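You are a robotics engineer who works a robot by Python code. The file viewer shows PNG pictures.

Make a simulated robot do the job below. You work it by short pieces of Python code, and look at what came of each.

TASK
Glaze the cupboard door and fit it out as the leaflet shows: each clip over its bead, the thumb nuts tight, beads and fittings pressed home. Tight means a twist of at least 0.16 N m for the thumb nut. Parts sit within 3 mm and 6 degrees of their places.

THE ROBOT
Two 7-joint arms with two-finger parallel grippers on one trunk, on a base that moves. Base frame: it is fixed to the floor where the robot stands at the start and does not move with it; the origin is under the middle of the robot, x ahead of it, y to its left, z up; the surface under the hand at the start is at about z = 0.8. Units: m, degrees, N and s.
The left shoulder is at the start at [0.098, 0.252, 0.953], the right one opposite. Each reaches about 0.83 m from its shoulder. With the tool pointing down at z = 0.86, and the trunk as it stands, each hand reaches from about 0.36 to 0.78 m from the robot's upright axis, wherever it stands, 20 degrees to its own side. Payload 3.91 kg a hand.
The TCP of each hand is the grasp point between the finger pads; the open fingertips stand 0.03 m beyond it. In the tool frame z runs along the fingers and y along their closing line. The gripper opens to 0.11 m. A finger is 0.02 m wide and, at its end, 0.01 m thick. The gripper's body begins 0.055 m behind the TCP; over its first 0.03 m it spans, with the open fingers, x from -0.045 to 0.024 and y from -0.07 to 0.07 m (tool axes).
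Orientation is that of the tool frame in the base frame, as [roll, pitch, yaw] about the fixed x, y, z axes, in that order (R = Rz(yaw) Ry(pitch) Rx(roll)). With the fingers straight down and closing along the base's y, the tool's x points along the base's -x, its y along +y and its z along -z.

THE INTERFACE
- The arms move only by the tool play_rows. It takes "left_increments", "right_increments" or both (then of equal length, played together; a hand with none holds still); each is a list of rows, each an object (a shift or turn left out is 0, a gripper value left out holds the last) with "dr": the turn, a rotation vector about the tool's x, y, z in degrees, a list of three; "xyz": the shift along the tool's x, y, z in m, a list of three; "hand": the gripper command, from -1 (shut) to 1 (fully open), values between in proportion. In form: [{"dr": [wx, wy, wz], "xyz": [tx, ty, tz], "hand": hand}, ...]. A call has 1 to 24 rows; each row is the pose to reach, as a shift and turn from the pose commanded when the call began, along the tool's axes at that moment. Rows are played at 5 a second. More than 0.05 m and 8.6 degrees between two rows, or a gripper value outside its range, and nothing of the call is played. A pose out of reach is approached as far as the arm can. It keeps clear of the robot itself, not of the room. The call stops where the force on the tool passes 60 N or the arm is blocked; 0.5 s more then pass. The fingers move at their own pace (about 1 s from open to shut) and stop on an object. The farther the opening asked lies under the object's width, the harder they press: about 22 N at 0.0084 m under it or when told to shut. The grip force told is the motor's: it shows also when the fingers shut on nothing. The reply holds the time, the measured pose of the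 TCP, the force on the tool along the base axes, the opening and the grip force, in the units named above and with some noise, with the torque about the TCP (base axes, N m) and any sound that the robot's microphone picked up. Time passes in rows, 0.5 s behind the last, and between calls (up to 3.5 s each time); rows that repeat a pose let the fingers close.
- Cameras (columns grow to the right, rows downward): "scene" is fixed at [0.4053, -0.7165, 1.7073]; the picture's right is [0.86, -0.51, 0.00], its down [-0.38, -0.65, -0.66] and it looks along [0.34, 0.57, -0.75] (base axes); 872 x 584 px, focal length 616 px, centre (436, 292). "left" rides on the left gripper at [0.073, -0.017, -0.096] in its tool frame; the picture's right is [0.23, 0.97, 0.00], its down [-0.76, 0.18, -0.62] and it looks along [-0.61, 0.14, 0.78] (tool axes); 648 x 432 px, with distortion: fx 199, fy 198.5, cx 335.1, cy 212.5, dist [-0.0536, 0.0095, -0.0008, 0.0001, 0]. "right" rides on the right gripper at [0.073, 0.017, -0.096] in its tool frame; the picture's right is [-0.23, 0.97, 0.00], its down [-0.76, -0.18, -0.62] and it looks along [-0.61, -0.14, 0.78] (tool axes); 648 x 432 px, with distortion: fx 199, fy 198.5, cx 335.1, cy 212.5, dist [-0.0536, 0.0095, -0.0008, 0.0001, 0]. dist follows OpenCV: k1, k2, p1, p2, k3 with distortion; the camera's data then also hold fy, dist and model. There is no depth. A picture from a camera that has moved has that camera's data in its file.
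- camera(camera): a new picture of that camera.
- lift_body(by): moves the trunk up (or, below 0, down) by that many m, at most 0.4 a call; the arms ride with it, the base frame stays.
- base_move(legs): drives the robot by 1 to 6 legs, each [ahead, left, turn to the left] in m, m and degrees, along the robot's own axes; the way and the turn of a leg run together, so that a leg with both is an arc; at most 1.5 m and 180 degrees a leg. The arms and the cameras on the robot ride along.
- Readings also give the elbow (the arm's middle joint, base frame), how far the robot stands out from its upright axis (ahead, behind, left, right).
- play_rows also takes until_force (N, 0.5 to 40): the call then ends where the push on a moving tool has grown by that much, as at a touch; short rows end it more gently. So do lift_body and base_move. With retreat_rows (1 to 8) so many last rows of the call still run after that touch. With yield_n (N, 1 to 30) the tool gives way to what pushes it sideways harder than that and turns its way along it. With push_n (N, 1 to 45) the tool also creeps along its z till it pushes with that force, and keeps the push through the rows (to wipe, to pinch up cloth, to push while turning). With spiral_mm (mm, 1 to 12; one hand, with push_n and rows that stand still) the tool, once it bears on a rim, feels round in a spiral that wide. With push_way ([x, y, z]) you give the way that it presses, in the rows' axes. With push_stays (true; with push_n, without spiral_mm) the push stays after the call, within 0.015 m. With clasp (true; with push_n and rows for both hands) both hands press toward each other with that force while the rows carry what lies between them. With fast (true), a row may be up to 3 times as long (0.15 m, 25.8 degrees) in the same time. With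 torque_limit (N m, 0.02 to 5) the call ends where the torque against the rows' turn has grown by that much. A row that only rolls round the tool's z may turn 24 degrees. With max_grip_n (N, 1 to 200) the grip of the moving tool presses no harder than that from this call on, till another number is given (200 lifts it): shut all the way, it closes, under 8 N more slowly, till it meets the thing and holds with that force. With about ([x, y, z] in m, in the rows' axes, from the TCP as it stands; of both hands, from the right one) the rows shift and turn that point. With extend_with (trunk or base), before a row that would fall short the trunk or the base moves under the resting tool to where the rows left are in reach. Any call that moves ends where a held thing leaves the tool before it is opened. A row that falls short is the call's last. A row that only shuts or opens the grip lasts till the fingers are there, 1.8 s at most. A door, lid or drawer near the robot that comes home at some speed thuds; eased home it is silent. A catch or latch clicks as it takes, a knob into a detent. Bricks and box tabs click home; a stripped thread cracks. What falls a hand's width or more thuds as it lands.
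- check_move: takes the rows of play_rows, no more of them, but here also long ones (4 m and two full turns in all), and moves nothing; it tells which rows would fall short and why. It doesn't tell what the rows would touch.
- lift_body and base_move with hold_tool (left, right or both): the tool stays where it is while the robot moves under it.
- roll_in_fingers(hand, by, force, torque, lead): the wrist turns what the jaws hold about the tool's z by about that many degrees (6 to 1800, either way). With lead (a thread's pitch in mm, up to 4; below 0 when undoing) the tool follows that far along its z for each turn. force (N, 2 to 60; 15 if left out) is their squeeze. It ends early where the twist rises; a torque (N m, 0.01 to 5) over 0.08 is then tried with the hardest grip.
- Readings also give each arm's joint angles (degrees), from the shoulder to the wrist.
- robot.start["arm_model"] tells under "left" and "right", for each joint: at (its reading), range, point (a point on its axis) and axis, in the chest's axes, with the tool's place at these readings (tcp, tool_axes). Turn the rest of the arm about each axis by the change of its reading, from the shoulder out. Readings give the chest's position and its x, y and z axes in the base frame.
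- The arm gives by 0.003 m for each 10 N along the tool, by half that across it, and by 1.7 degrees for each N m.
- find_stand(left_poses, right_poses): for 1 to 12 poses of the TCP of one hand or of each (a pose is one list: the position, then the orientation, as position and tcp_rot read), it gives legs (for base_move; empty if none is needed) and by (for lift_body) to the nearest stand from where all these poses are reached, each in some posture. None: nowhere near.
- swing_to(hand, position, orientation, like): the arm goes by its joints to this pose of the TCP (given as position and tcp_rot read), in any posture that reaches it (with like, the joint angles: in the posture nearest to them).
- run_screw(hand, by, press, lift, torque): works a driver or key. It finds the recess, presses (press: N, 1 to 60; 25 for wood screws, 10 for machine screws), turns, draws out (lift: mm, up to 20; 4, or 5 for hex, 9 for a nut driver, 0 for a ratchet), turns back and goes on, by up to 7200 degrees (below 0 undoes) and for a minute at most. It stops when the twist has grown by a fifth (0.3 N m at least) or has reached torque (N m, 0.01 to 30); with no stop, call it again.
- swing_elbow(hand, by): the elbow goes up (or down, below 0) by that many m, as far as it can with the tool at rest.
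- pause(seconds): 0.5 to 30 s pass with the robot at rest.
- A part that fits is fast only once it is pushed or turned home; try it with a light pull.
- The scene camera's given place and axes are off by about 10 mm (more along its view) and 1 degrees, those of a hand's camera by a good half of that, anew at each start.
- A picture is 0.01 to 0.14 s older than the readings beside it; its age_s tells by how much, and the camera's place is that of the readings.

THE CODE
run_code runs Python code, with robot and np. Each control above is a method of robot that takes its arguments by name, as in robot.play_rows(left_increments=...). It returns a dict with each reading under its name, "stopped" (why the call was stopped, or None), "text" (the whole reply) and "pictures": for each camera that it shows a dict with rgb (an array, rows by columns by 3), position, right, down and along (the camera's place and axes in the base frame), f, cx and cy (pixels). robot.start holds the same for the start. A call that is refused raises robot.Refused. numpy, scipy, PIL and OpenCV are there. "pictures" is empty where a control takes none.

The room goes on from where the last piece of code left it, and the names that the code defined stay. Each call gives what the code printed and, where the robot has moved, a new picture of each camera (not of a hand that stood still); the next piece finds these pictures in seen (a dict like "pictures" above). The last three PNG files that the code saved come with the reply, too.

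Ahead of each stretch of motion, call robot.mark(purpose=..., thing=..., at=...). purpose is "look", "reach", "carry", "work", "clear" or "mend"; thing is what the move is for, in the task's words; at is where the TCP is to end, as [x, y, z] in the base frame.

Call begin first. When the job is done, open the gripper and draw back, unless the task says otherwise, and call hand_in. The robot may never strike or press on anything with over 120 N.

Request:
begin()

```text
The code runs in /workdir/runs/start0.
time: 0.0
left_position: [0.3922, 0.1794, 1.085]
left_tcp_rot: [180.0, -0.1, -179.9]
left_contact_force: [0.4, -0.6, -1.1]
left_wrist_torque: [0.0, -0.03, 0.01]
left_opening: 0.1101
left_gripper_force: 0.1
left_joint angles: [165.6, 39.1, -76.7, 103.8, 130.7, -115.2, 78.0]
left_elbow: [0.3158, 0.4402, 1.1299]
right_position: [0.5036, -0.1558, 1.1113]
right_tcp_rot: [179.9, 0.0, 180.0]
right_contact_force: [-0.5, 0.0, 0.5]
right_wrist_torque: [0.03, 0.0, 0.01]
right_opening: 0.11
right_gripper_force: 0.0
right_joint angles: [168.5, 25.8, -89.4, 75.6, -57.1, 115.2, -122.5]
right_elbow: [0.3371, -0.3683, 1.1546]
trunk travel left (down, up): [-0.212, 0.302]
robot x, y, heading: [-0.0031, -0.0037, -0.2]
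stands out: [0.554, 0.323, 0.51, 0.438]
chest position: [0.0822, -0.0005, 0.9652]
chest axes: [[0.7851, 0.0, -0.6194], [0.0, 1.0, 0.0], [0.6194, 0.0, 0.7851]]
at 0 s; pictures: scene, right, left
```

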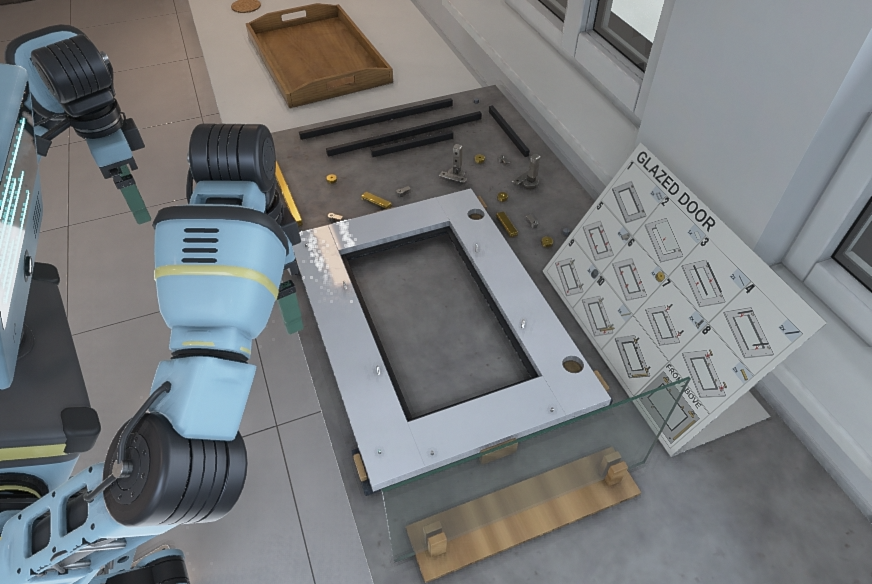

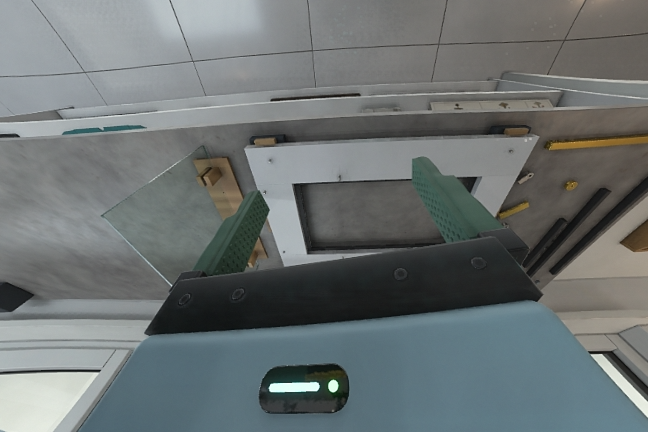

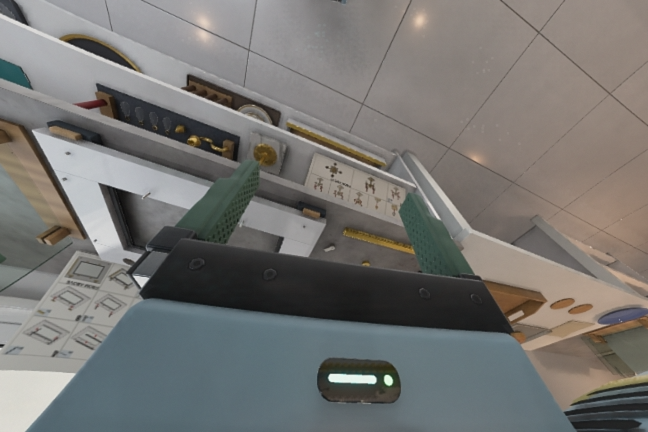

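```python
import cv2, os
from PIL import Image
print(os.getcwd(), os.listdir('.'))
print(robot.start.keys())
S=robot.start['pictures']
for k,v in S.items():
    print(k,{a:(b if a!='rgb' else b.shape) for a,b in v.items()})
def crop(img,x0,y0,x1,y1,s,name):
    c=img[y0:y1,x0:x1]
    c=cv2.resize(c,None,fx=s,fy=s,interpolation=cv2.INTER_CUBIC)
    Image.fromarray(c).save(name)
sc=S['scene']['rgb']
crop(sc,535,135,835,465,4,'a.png')
crop(sc,270,80,580,270,4,'b.png')
crop(sc,290,180,700,584,3,'c.png')
print(robot.start['arm_model'])
```

```text
/workdir/runs/start0 ['now.json', '.link', '.new', '.mark', '.shown', 'printed.txt', 'pics']
dict_keys(['stopped', 'text', 'time', 'left_position', 'left_tcp_rot', 'left_contact_force', 'left_wrist_torque', 'left_opening', 'left_gripper_force', 'left_joint angles', 'left_elbow', 'right_position', 'right_tcp_rot', 'right_contact_force', 'right_wrist_torque', 'right_opening', 'right_gripper_force', 'right_joint angles', 'right_elbow', 'trunk travel left (down, up)', 'robot x, y, heading', 'stands out', 'chest position', 'chest axes', 'pictures', 'arm_model'])
scene {'position': array([ 0.4053, -0.7165,  1.7073]), 'right': array([ 0.8605, -0.5094,  0.    ]), 'down': array([-0.3825, -0.6461, -0.6605]), 'along': array([ 0.3364,  0.5684, -0.7509]), 'f': 616.5, 'cx': 436.0, 'cy': 292.0, 'age_s': 0.032, 'rgb': (584, 872, 3)}
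right {'position': array([ 0.4303, -0.1376,  1.2069]), 'right': array([ 2.276e-01,  9.737e-01, -5.000e-04]), 'down': array([ 0.7608, -0.1775,  0.6242]), 'along': array([ 0.6078, -0.1426, -0.7813]), 'f': 199.0, 'cx': 335.1, 'cy': 212.5, 'fy': 198.5, 'dist': array([-0.0536,  0.0095, -0.0008,  0.0001,  0.    ]), 'model': 'radial', 'age_s': 0.025, 'rgb': (432, 648, 3)}
left {'position': array([0.3206, 0.1623, 1.1803]), 'right': array([-0.2296,  0.9733, -0.001 ]), 'down': array([0.7617, 0.1803, 0.6223]), 'along': array([ 0.6059,  0.1421, -0.7827]), 'f': 199.0, 'cx': 335.1, 'cy': 212.5, 'fy': 198.5, 'dist': array([-0.0536,  0.0095, -0.0008,  0.0001,  0.    ]), 'model': 'radial', 'age_s': 0.019, 'rgb': (432, 648, 3)}
{'left': {'at': [165.56, 39.05, -76.69, 103.85, 130.66, -115.17, 77.95], 'range': [[-66.0, 170.0], [-23.0, 147.0], [-147.0, 147.0], [2.0, 144.0], [-164.0, 164.0], [-115.0, 115.0], [-172.0, 172.0]], 'point': [[0.02, 0.182, 0.0], [0.02, 0.252, 0.0], [0.0393, 0.3149, 0.0751], [0.0823, 0.439, 0.2698], [0.0762, 0.365, 0.3408], [0.0523, 0.1802, 0.4353], [0.0864, 0.1802, 0.3922]], 'axis': [[0.0, -1.0, 0.0], [-0.9684, 0.0, 0.2493], [-0.1936, -0.6301, -0.752], [0.9786, -0.1787, -0.1022], [0.1143, 0.8845, -0.4523], [-0.7675, -0.2104, -0.6056], [-0.6195, 0.0007, 0.785]], 'slides': [False, False, False, False, False, False, False], 'tcp': [0.17, 0.1801, 0.2862], 'tool_axes': [[-0.785, -0.0017, -0.6195], [-0.0009, 1.0, -0.0016], [0.6195, -0.0007, -0.785]]}, 'right': {'at': [168.55, 25.84, -89.39, 75.64, -57.1, 115.16, -122.46], 'range': [[-66.0, 170.0], [-23.0, 147.0], [-147.0, 147.0], [2.0, 144.0], [-164.0, 164.0], [-115.0, 115.0], [-172.0, 172.0]], 'point': [[0.02, -0.182, 0.0], [0.02, -0.252, 0.0], [0.0378, -0.2955, 0.0881], [0.0818, -0.3701, 0.3064], [0.098, -0.3144, 0.3913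], [0.1227, -0.1548, 0.5238], [0.1567, -0.1548, 0.4807]], 'axis': [[0.0, -1.0, 0.0], [0.9801, 0.0, -0.1986], [0.1787, -0.4359, 0.8821], [-0.9809, -0.0095, 0.194], [0.1181, 0.7637, 0.6346], [-0.6624, 0.5368, -0.5226], [0.6194, -0.0001, -0.7851]], 'slides': [False, False, False, False, False, False, False], 'tcp': [0.2404, -0.1548, 0.3747], 'tool_axes': [[-0.7851, 0.0001, -0.6194], [0.0002, 1.0, 0.0], [0.6194, -0.0001, -0.7851]]}}
at 0 s; pictures: a.png, b.png, c.png
```

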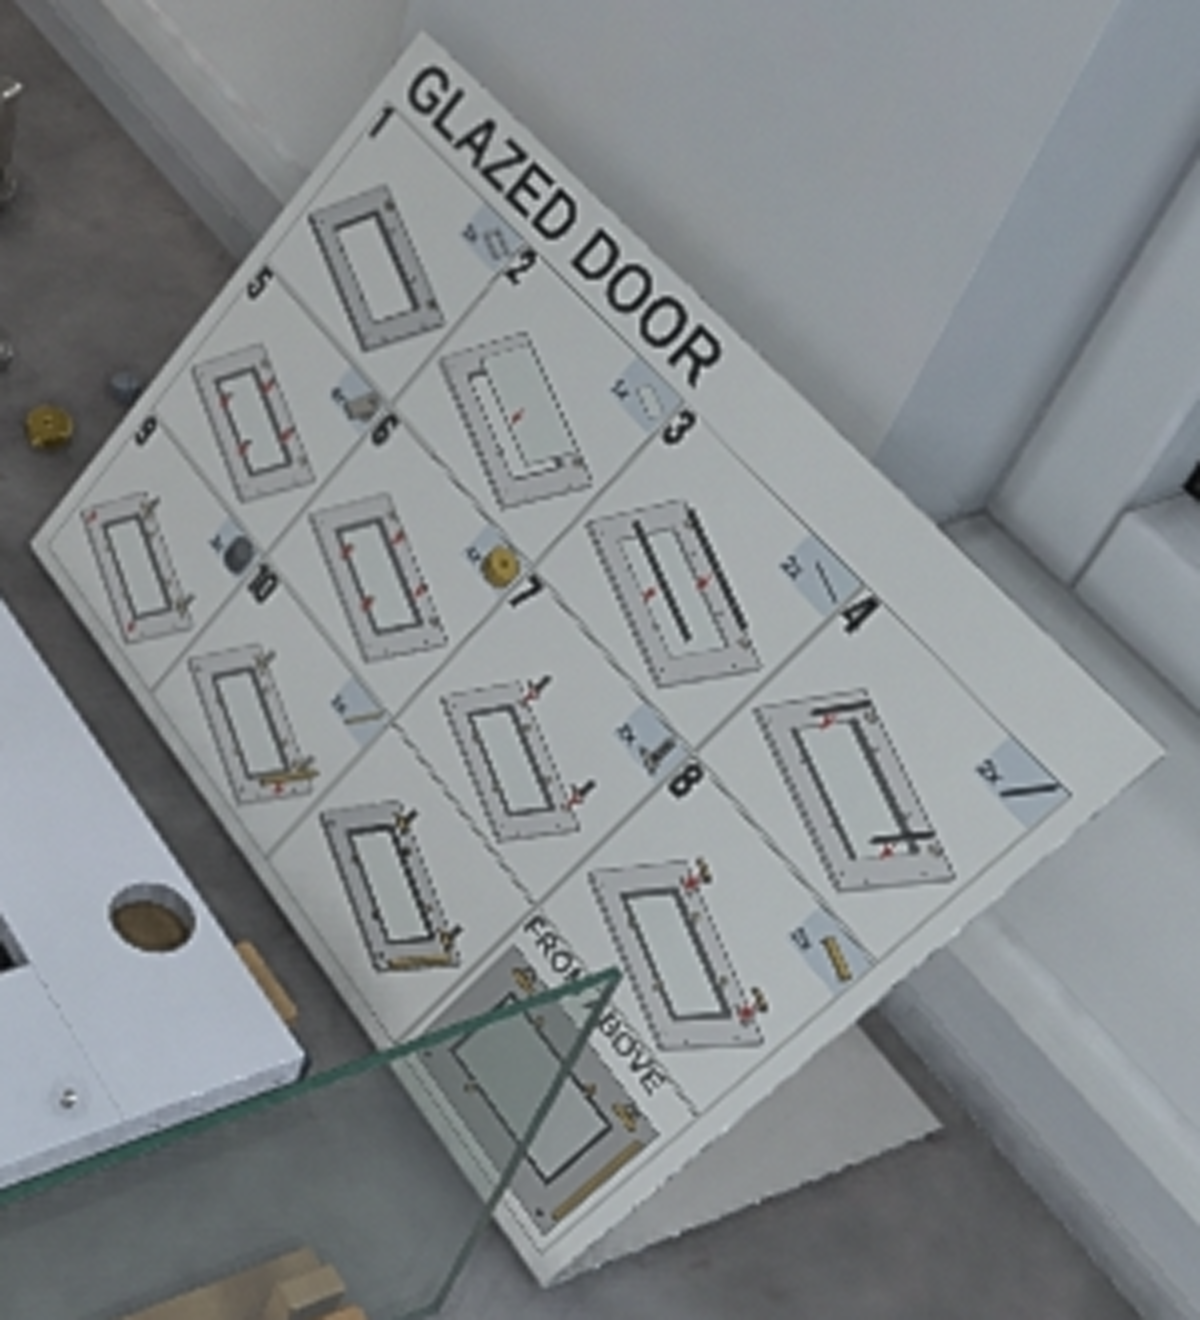

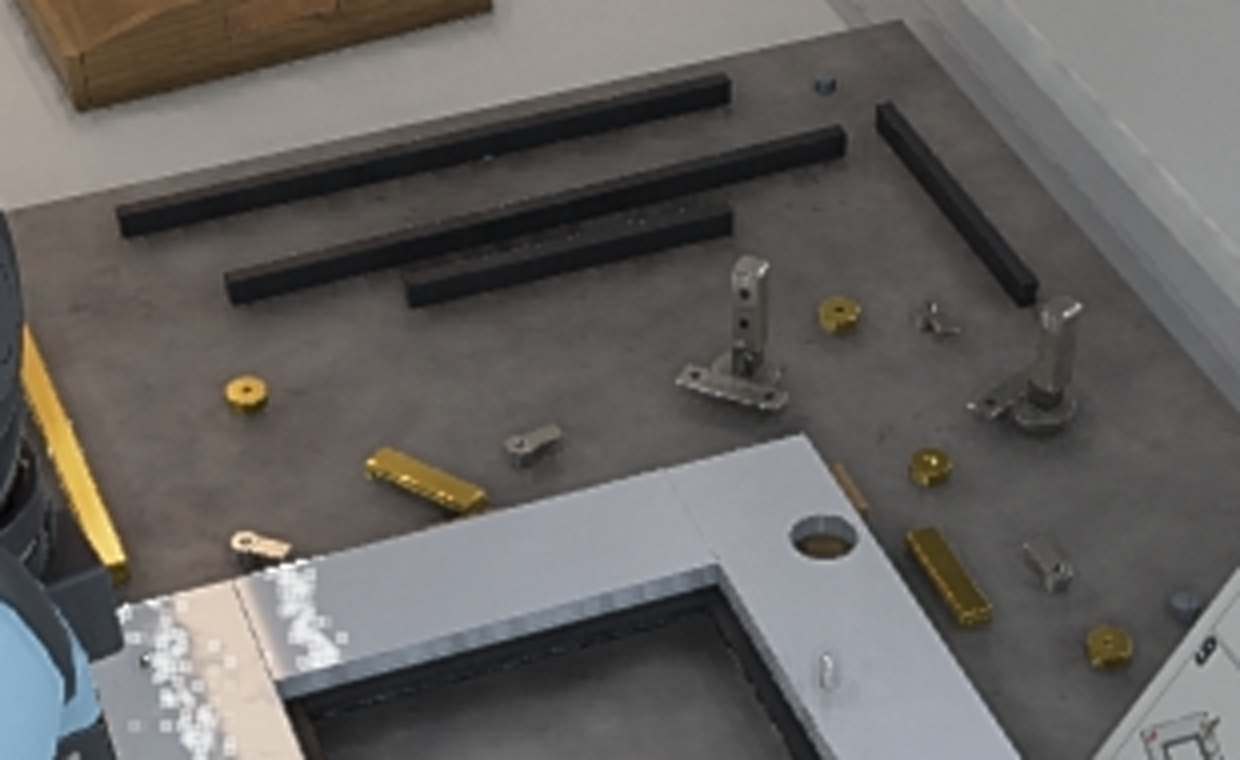

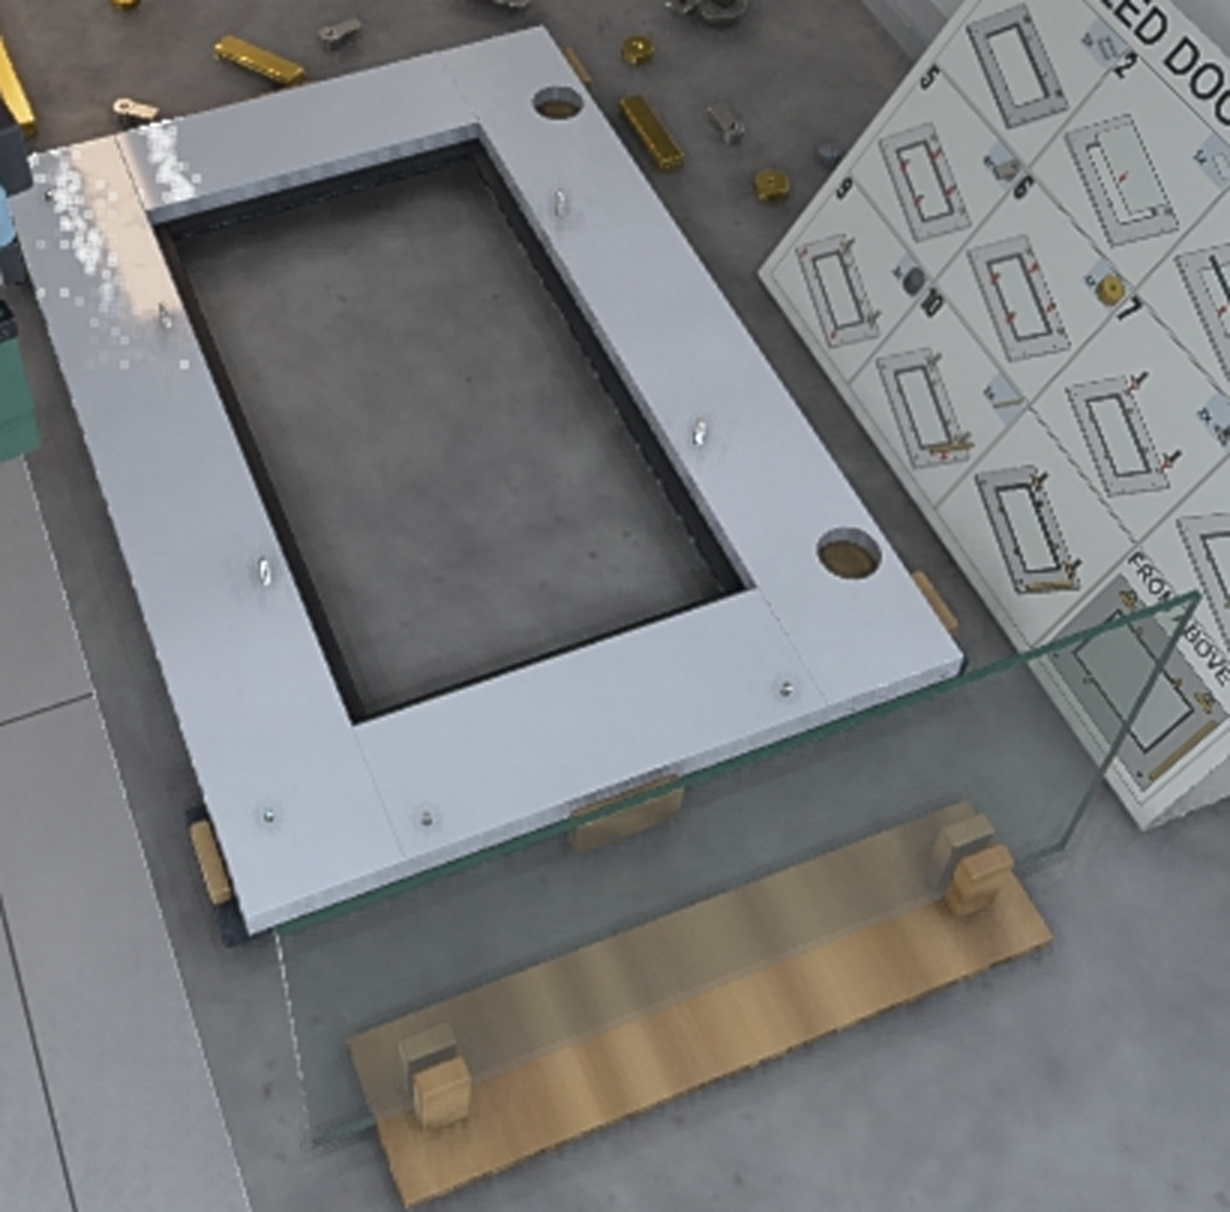

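```python
def avg(cam,n=6):
    ims=[]
    for i in range(n):
        r=robot.camera(camera=cam); p=r['pictures'][cam]; ims.append(p['rgb'].astype(np.float32))
    p=dict(p); p['rgb']=np.clip(np.mean(ims,0),0,255).astype(np.uint8); p['f32']=np.mean(ims,0)
    return p
P0=avg('scene',10)
sc=P0['rgb']
src=np.float32([[535+422/4,135+30/4],[535+1166/4,135+753/4],[535+545/4,135+1288/4],[535+30/4,135+543/4]])
W,H=1600,1250
M=cv2.getPerspectiveTransform(src,np.float32([[0,0],[W,0],[W,H],[0,H]]))
w=cv2.warpPerspective(sc,M,(W,H),flags=cv2.INTER_LANCZOS4)
w=np.clip((w.astype(float)-30)*1.6,0,255).astype(np.uint8)
Image.fromarray(w).save('a.png')
print(robot.camera(camera='scene')['text'])
```

```text
taken
at 0 s; pictures: a.png
```

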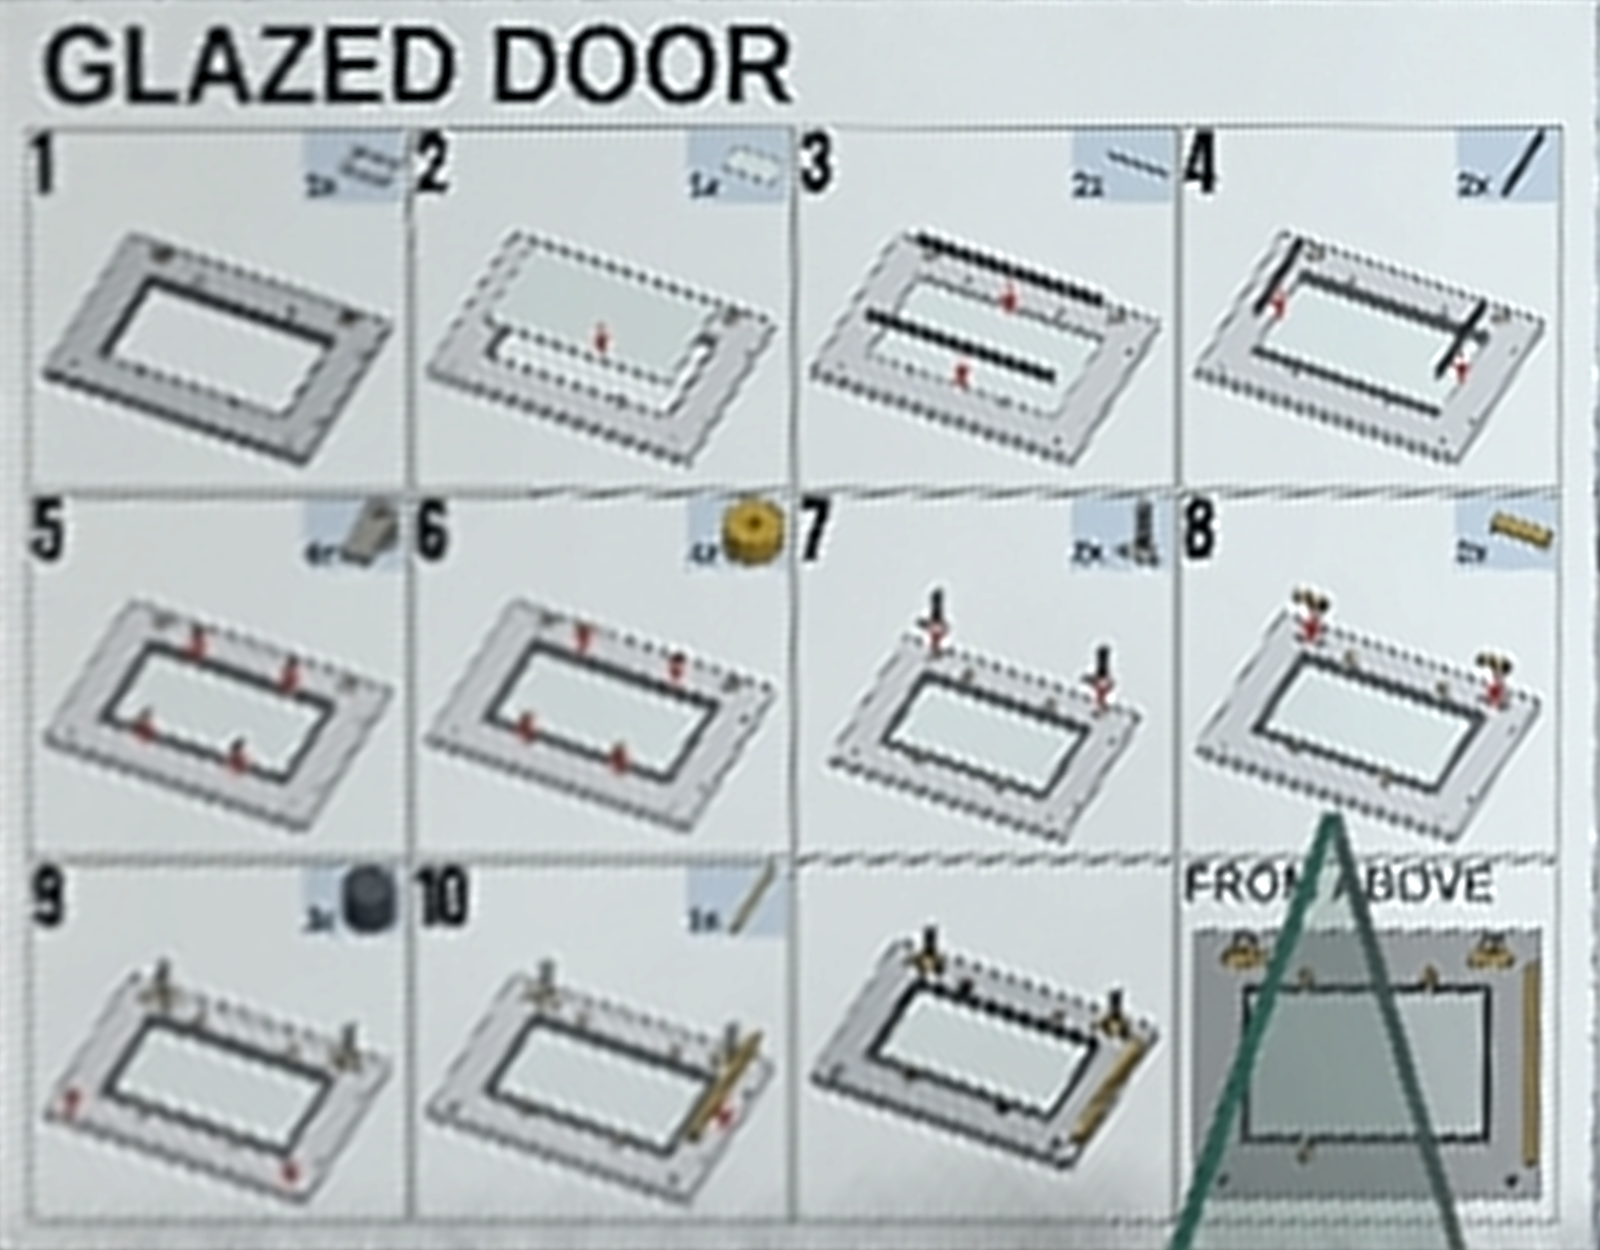

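```python
from scipy.spatial.transform import Rotation as Rot
def camR(p): return np.array([p['right'],p['down'],p['along']],float)
def proj(p,X):
    X=np.asarray(X,float); d=(X-p['position'])@camR(p).T
    x=d[...,0]/d[...,2]; y=d[...,1]/d[...,2]
    if 'dist' in p and p['dist'] is not None:
        k1,k2,p1,p2,k3=p['dist']; r2=x*x+y*y; rad=1+k1*r2+k2*r2*r2+k3*r2**3
        x,y=x*rad+2*p1*x*y+p2*(r2+2*x*x), y*rad+p1*(r2+2*y*y)+2*p2*x*y
    u=p['f']*x+p['cx']; v=p.get('fy',p['f'])*y+p['cy']
    u=np.where(d[...,2]>0,u,-1e4)
    return np.stack([u,v],-1)
def ray(p,uv):
    uv=np.asarray(uv,float)
    xd=(uv[...,0]-p['cx'])/p['f']; yd=(uv[...,1]-p['cy'])/p.get('fy',p['f'])
    x,y=xd.copy(),yd.copy()
    if 'dist' in p and p['dist'] is not None:
        k1,k2,p1,p2,k3=p['dist']
        for i in range(40):
            r2=x*x+y*y; rad=1+k1*r2+k2*r2*r2+k3*r2**3
            x,y=(xd-2*p1*x*y-p2*(r2+2*x*x))/rad,(yd-p1*(r2+2*y*y)-2*p2*x*y)/rad
    d=np.stack([x,y,np.ones_like(x)],-1)@camR(p)
    return d/np.linalg.norm(d,axis=-1,keepdims=True)
def hit(p,uv,z):
    d=ray(p,uv); t=(z-p['position'][2])/d[...,2]
    return p['position']+d*t[...,None]
def ortho(p,z,xr,yr,res,name=None,grid=0.05,gain=1.0,pts=None):
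    # picture: up = +x, left = +y
    xs=np.arange(xr[1],xr[0],-res); ys=np.arange(yr[1],yr[0],-res)
    Y,X=np.meshgrid(ys,xs); uv=proj(p,np.stack([X,Y,np.full_like(X,z)],-1)).astype(np.float32)
    im=cv2.remap(p['rgb'],uv[...,0],uv[...,1],cv2.INTER_CUBIC)
    im=np.clip(im.astype(float)*gain,0,255).astype(np.uint8)
    if grid:
        for x in np.arange(np.ceil(xr[0]/grid)*grid,xr[1],grid):
            r=int(round((xr[1]-x)/res)); cv2.line(im,(0,r),(14,r),(255,0,0),1); cv2.putText(im,'%.3f'%x,(16,r+4),0,0.4,(255,255,0),1)
            for y in np.arange(np.ceil(yr[0]/grid)*grid,yr[1],grid):
                c=int(round((yr[1]-y)/res)); cv2.drawMarker(im,(c,r),(255,0,0),cv2.MARKER_CROSS,5,1)
        for y in np.arange(np.ceil(yr[0]/grid)*grid,yr[1],grid):
            c=int(round((yr[1]-y)/res)); cv2.line(im,(c,0),(c,14),(255,0,0),1); cv2.putText(im,'%.3f'%y,(c-20,26),0,0.4,(255,255,0),1)
    if pts is not None:
        for q in pts: cv2.drawMarker(im,(int(round((yr[1]-q[1])/res)),int(round((xr[1]-q[0])/res))),(0,255,0),cv2.MARKER_TILTED_CROSS,9,1)
    if name: Image.fromarray(im).save(name)
    return im
R0=avg('right',6); L0=avg('left',6)
ortho(P0,0.8,(0.35,1.15),(-0.6,0.7),0.001,'a.png')
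ortho(R0,0.8,(0.35,1.15),(-0.6,0.7),0.001,'b.png')
ortho(L0,0.8,(0.35,1.15),(-0.6,0.7),0.001,'c.png')
```

```text
at 0 s; pictures: a.png, b.png, c.png
```

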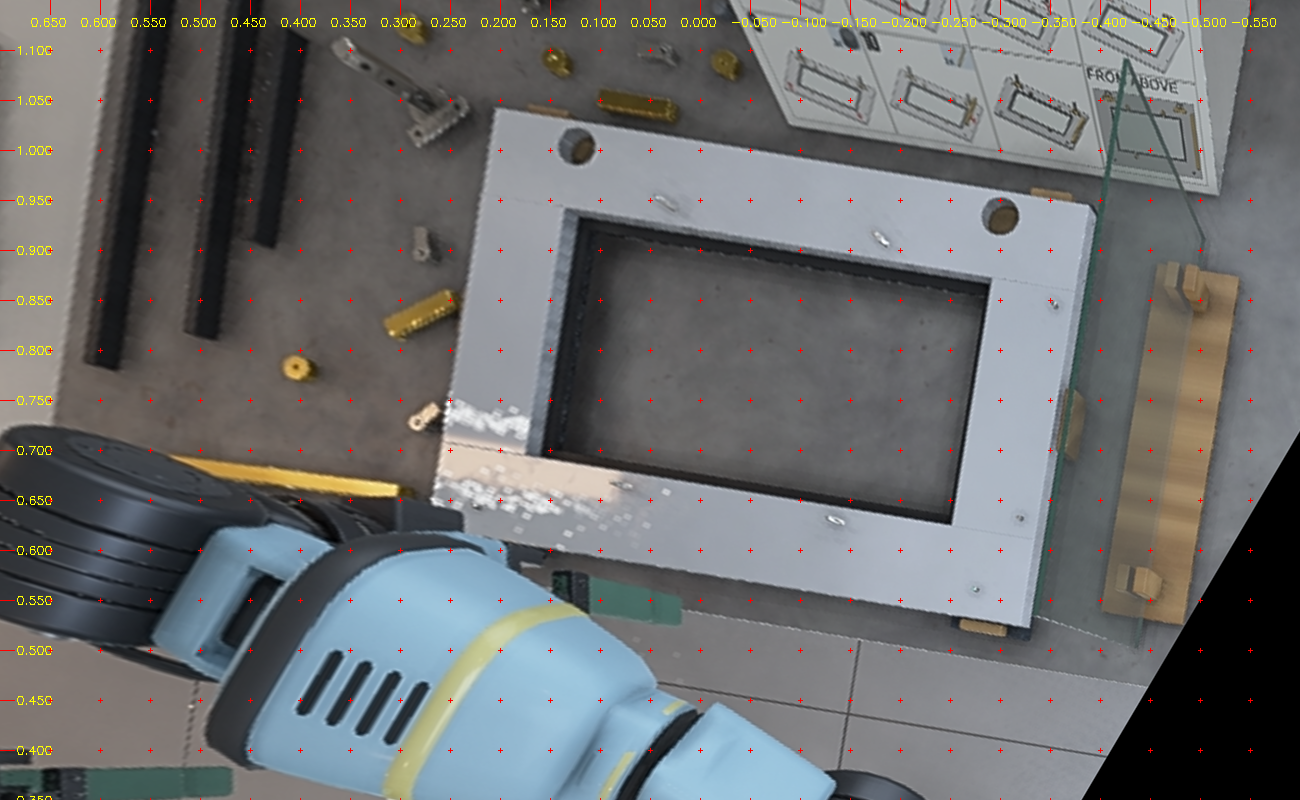

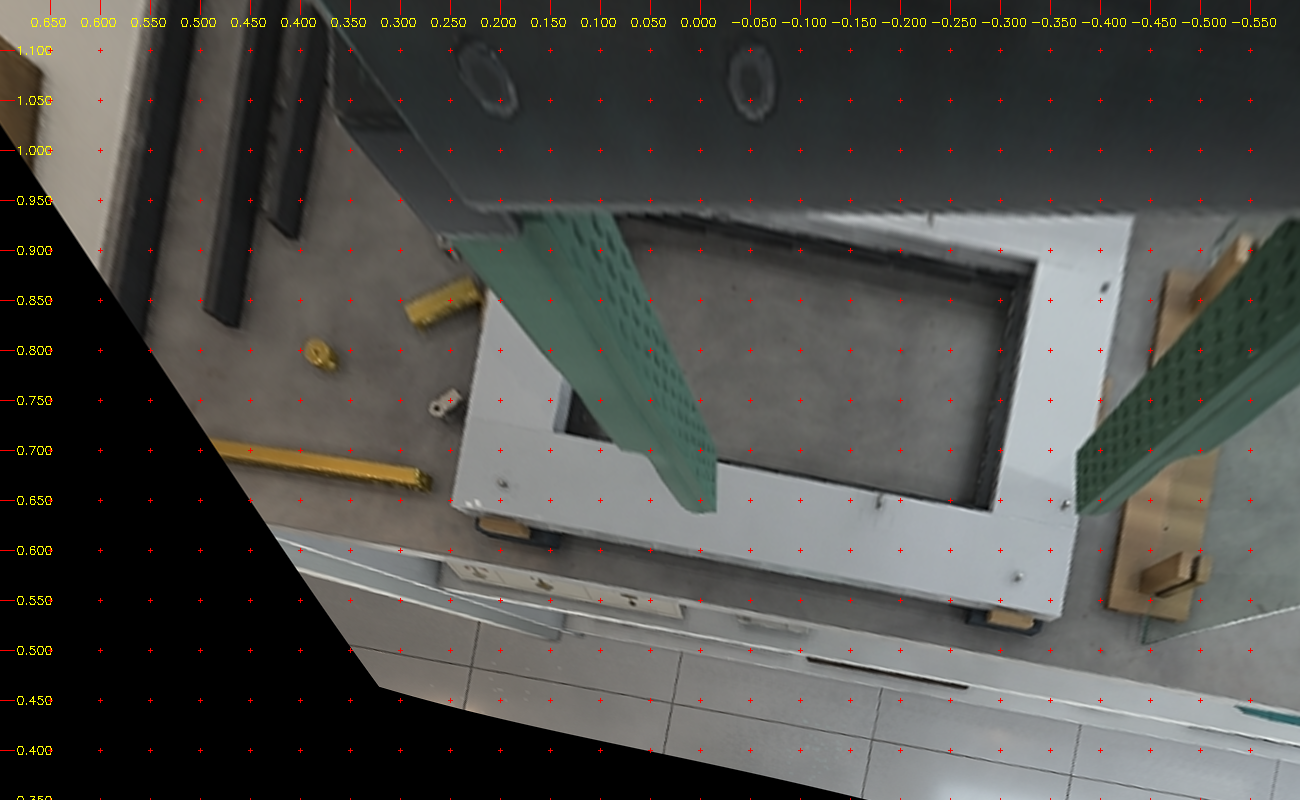

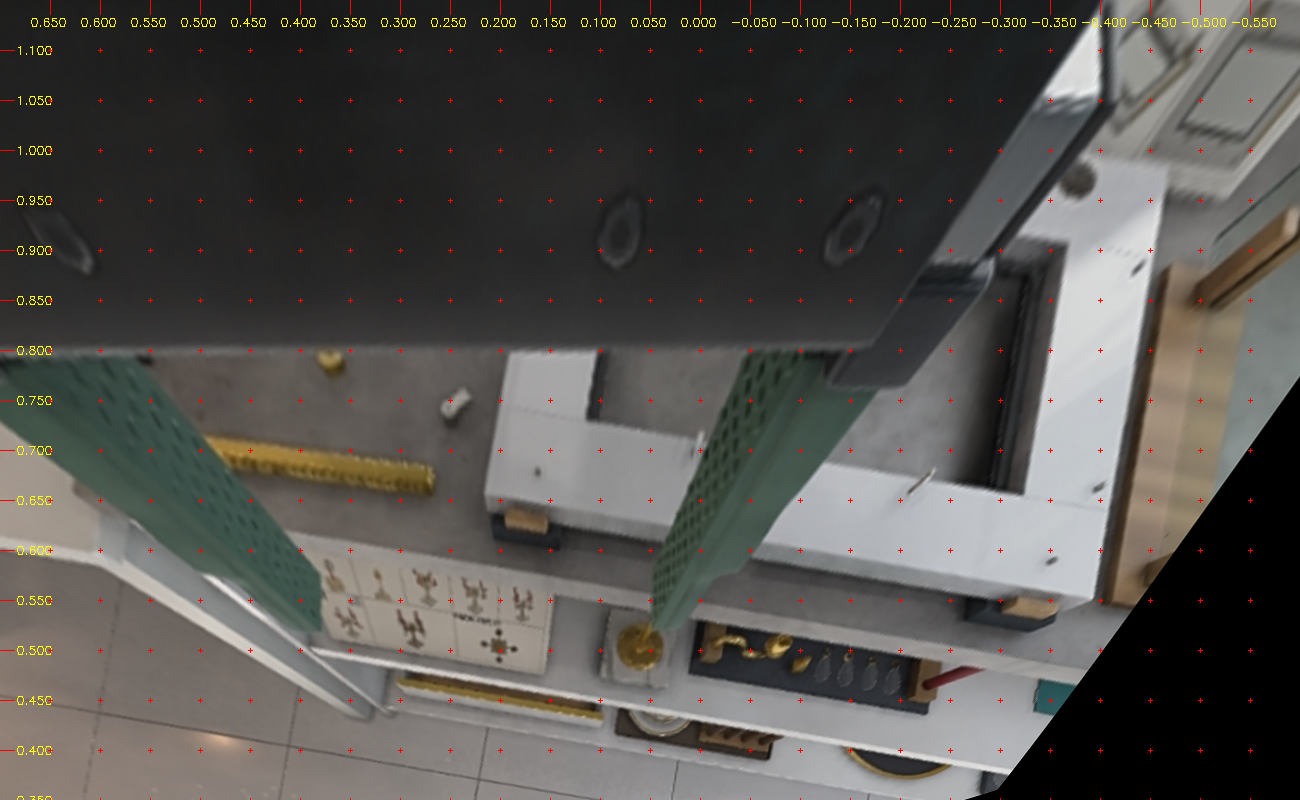

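```python
ortho(P0,0.8,(0.55,1.5),(-0.2,0.75),0.0008,'a.png',gain=1.3)
crop(R0['rgb'],80,100,648,320,3,'b.png')
crop(L0['rgb'],0,100,460,380,3,'c.png')
```

```text
at 0 s; pictures: a.png, b.png, c.png
```

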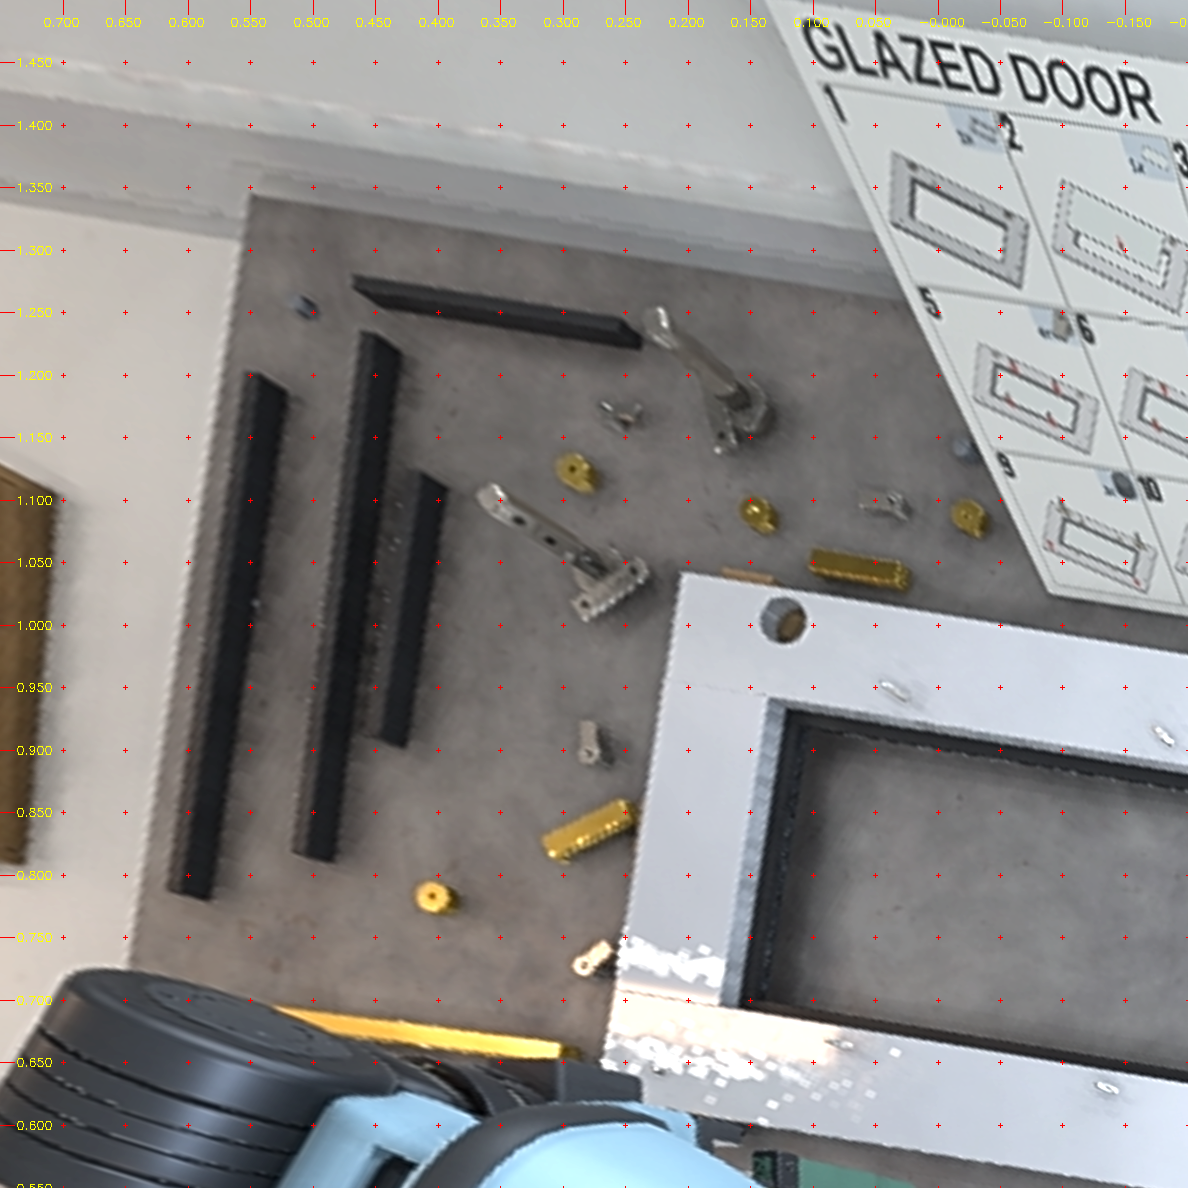

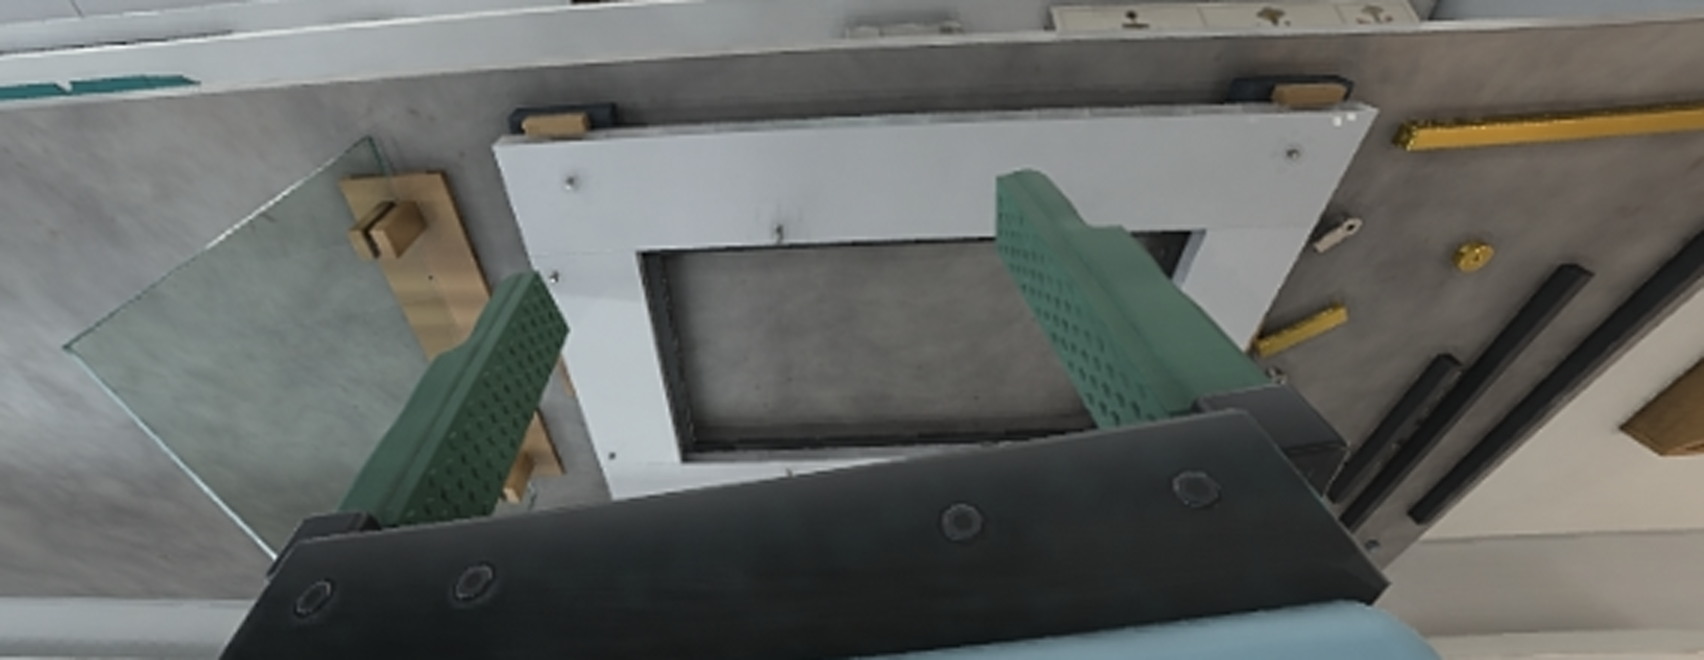

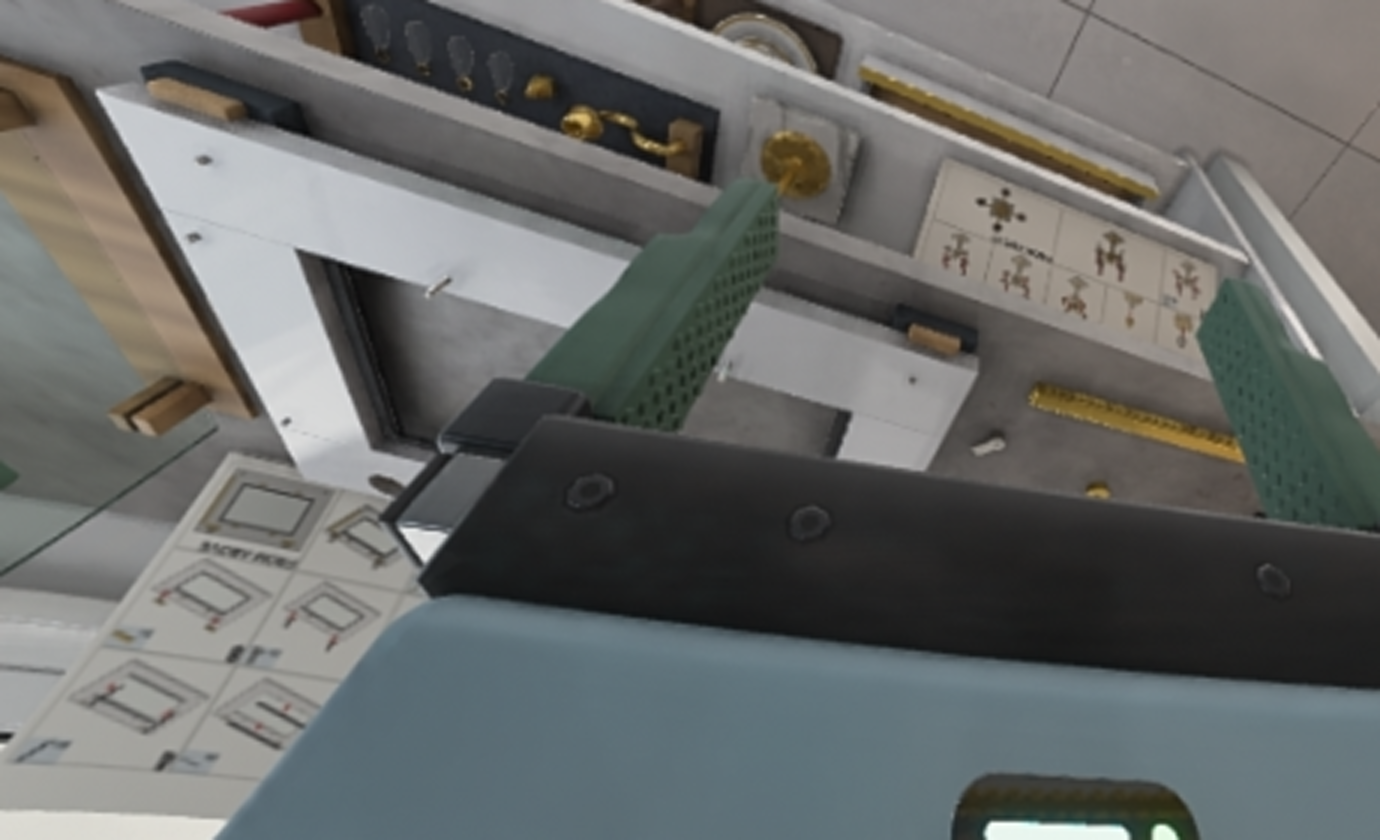

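```python
from scipy.optimize import least_squares
def uc(u,v,x0,y0,s): return np.array([(u+0.5)/s-0.5+x0,(v+0.5)/s-0.5+y0])
def tri(obs):
    A=np.zeros((3,3)); b=np.zeros(3)
    for p,uv in obs:
        d=ray(p,np.array(uv,float)); Mx=np.eye(3)-np.outer(d,d); A+=Mx; b+=Mx@p['position']
    X=np.linalg.solve(A,b)
    return X,[np.round(proj(p,X)-uv,1) for p,uv in obs]
oR={'A':(494,146),'B':(1377,110),'iA':(636,252),'iB':(1207,229),'iD':(681,462),'bR':(571,182),'s1':(554,276),'s2':(612,455),'bL':(1293,153),'pTN':(65,347),'pBN':(371,139),'nut1':(1473,258)}
oL={'A':(97,91),'B':(977,372),'iA':(296,249),'iB':(851,411),'iD':(372,447),'bR':(204,160),'s1':(194,237),'s2':(287,422),'bL':(912,380),'pBF':(218,425)}
oS={'A':(248,920),'D':(963,655),'C':(544,26),'iA':(353,725),'iB':(147,210),'iC':(478,122),'iD':(755,587),'bR':(268,816),'s1':(426,819),'s2':(786,689),'bL':(48,196),'pTF':(1199,593),'pTN':(277,930),'pBN':(312,1143),'pBF':(1062,848)}
oR={k:uc(*v,80,100,3) for k,v in oR.items()}; oL={k:uc(*v,0,100,3) for k,v in oL.items()}; oS={k:uc(*v,290,180,3) for k,v in oS.items()}
oS['nut1']=uc(246,390,270,80,4)
for k in set(oR)|set(oL)|set(oS):
    ob=[(p,o[k]) for p,o in ((P0,oS),(R0,oR),(L0,oL)) if k in o]
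    if len(ob)>1:
        X,e=tri(ob); print(k,np.round(X,4),e)
crop(R0['rgb'],0,240,120,350,8,'a.png')
crop(sc,330,205,480,300,8,'b.png')
crop(sc,380,330,620,470,6,'c.png')
for pose in ([1.25,0.5,0.84,180,0,171],[1.0,0.1,0.86,180,0,171],[1.17,0.25,0.83,180,0,171],[0.7,-0.45,1.05,180,0,171]):
    print(pose, robot.find_stand(left_poses=[pose]), robot.find_stand(right_poses=[pose]))
```

```text
iA [ 0.6177 -0.2727  0.8414] [array([ 1.2, -0.3]), array([ 1.4, -0.3]), array([-2.1, -1. ])]
s1 [ 0.6229 -0.3385  0.8421] [array([ 0.9, -0.2]), array([ 1.2, -0. ]), array([-2., -1.])]
s2 [ 0.8218 -0.3739  0.8418] [array([-0.6,  2.2]), array([1.4, 0.8]), array([-1., -0.])]
A [ 0.5246 -0.3371  0.8378] [array([ 2.2, -1.9]), array([ 0.4, -0.2]), array([-2.5, -2.6])]
nut1 [0.7622 0.3367 0.8447] [array([1.4, 3.3]), array([4.8, 0.8])]
pTN [ 0.5024 -0.4345  1.039 ] [array([ 0.7, -0.6]), array([-0.6, -0.7])]
pBN [ 0.5042 -0.437   0.8064] [array([ 1.7, -1.3]), array([-0.8, -1.3])]
iD [ 0.8465 -0.3141  0.8397] [array([-0.7,  3.1]), array([1.4, 0.4]), array([-0.9,  0.9])]
pBF [ 0.9054 -0.507   0.8042] [array([-1.,  2.]), array([0.4, 1.1])]
bL [0.6317 0.1611 0.8529] [array([2.5, 1.8]), array([ 4.3, -2.7]), array([-0.9,  0.9])]
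iB [0.681  0.1188 0.8494] [array([1.5, 2.4]), array([ 3.1, -1.6]), array([-0.7,  1.3])]
bR [ 0.5568 -0.2959  0.8427] [array([ 1.9, -1.2]), array([ 0.8, -0.6]), array([-2.2, -1.6])]
B [0.6233 0.2104 0.8391] [array([-0.4, -0.5]), array([0.1, 0.5])]
[1.25, 0.5, 0.84, 180, 0, 171] {'stopped': None, 'text': 'legs: None\nby: None', 'legs': None, 'by': None, 'pictures': {}} {'stopped': None, 'text': 'legs: [[0.675, 1.05, 0.0]]\nby: 0.2', 'legs': [[0.675, 1.05, 0.0]], 'by': 0.2, 'pictures': {}}
[1.0, 0.1, 0.86, 180, 0, 171] {'stopped': None, 'text': 'legs: [[0.225, 0.075, 0.0], [0.0, 0.0, -60.0]]\nby: 0.0', 'legs': [[0.225, 0.075, 0.0], [0.0, 0.0, -60.0]], 'by': 0.0, 'pictures': {}} {'stopped': None, 'text': 'legs: [[0.3, 0.225, 0.0], [0.0, 0.0, 30.0]]\nby: 0.0', 'legs': [[0.3, 0.225, 0.0], [0.0, 0.0, 30.0]], 'by': 0.0, 'pictures': {}}
[1.17, 0.25, 0.83, 180, 0, 171] {'stopped': None, 'text': 'legs: [[0.3, 0.225, 0.0], [0.0, 0.0, -60.0]]\nby: 0.0', 'legs': [[0.3, 0.225, 0.0], [0.0, 0.0, -60.0]], 'by': 0.0, 'pictures': {}} {'stopped': None, 'text': 'legs: [[0.3, 0.225, 0.0], [0.0, 0.0, 60.0]]\nby: 0.0', 'legs': [[0.3, 0.225, 0.0], [0.0, 0.0, 60.0]], 'by': 0.0, 'pictures': {}}
[0.7, -0.45, 1.05, 180, 0, 171] {'stopped': None, 'text': 'legs: [[0.15, -0.375, 0.0], [0.0, 0.0, -30.0]]\nby: 0.0', 'legs': [[0.15, -0.375, 0.0], [0.0, 0.0, -30.0]], 'by': 0.0, 'pictures': {}} {'stopped': None, 'text': 'legs: [[0.225, 0.0, 0.0]]\nby: 0.0', 'legs': [[0.225, 0.0, 0.0]], 'by': 0.0, 'pictures': {}}
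at 0 s; pictures: scene, a.png, b.png, c.png
```

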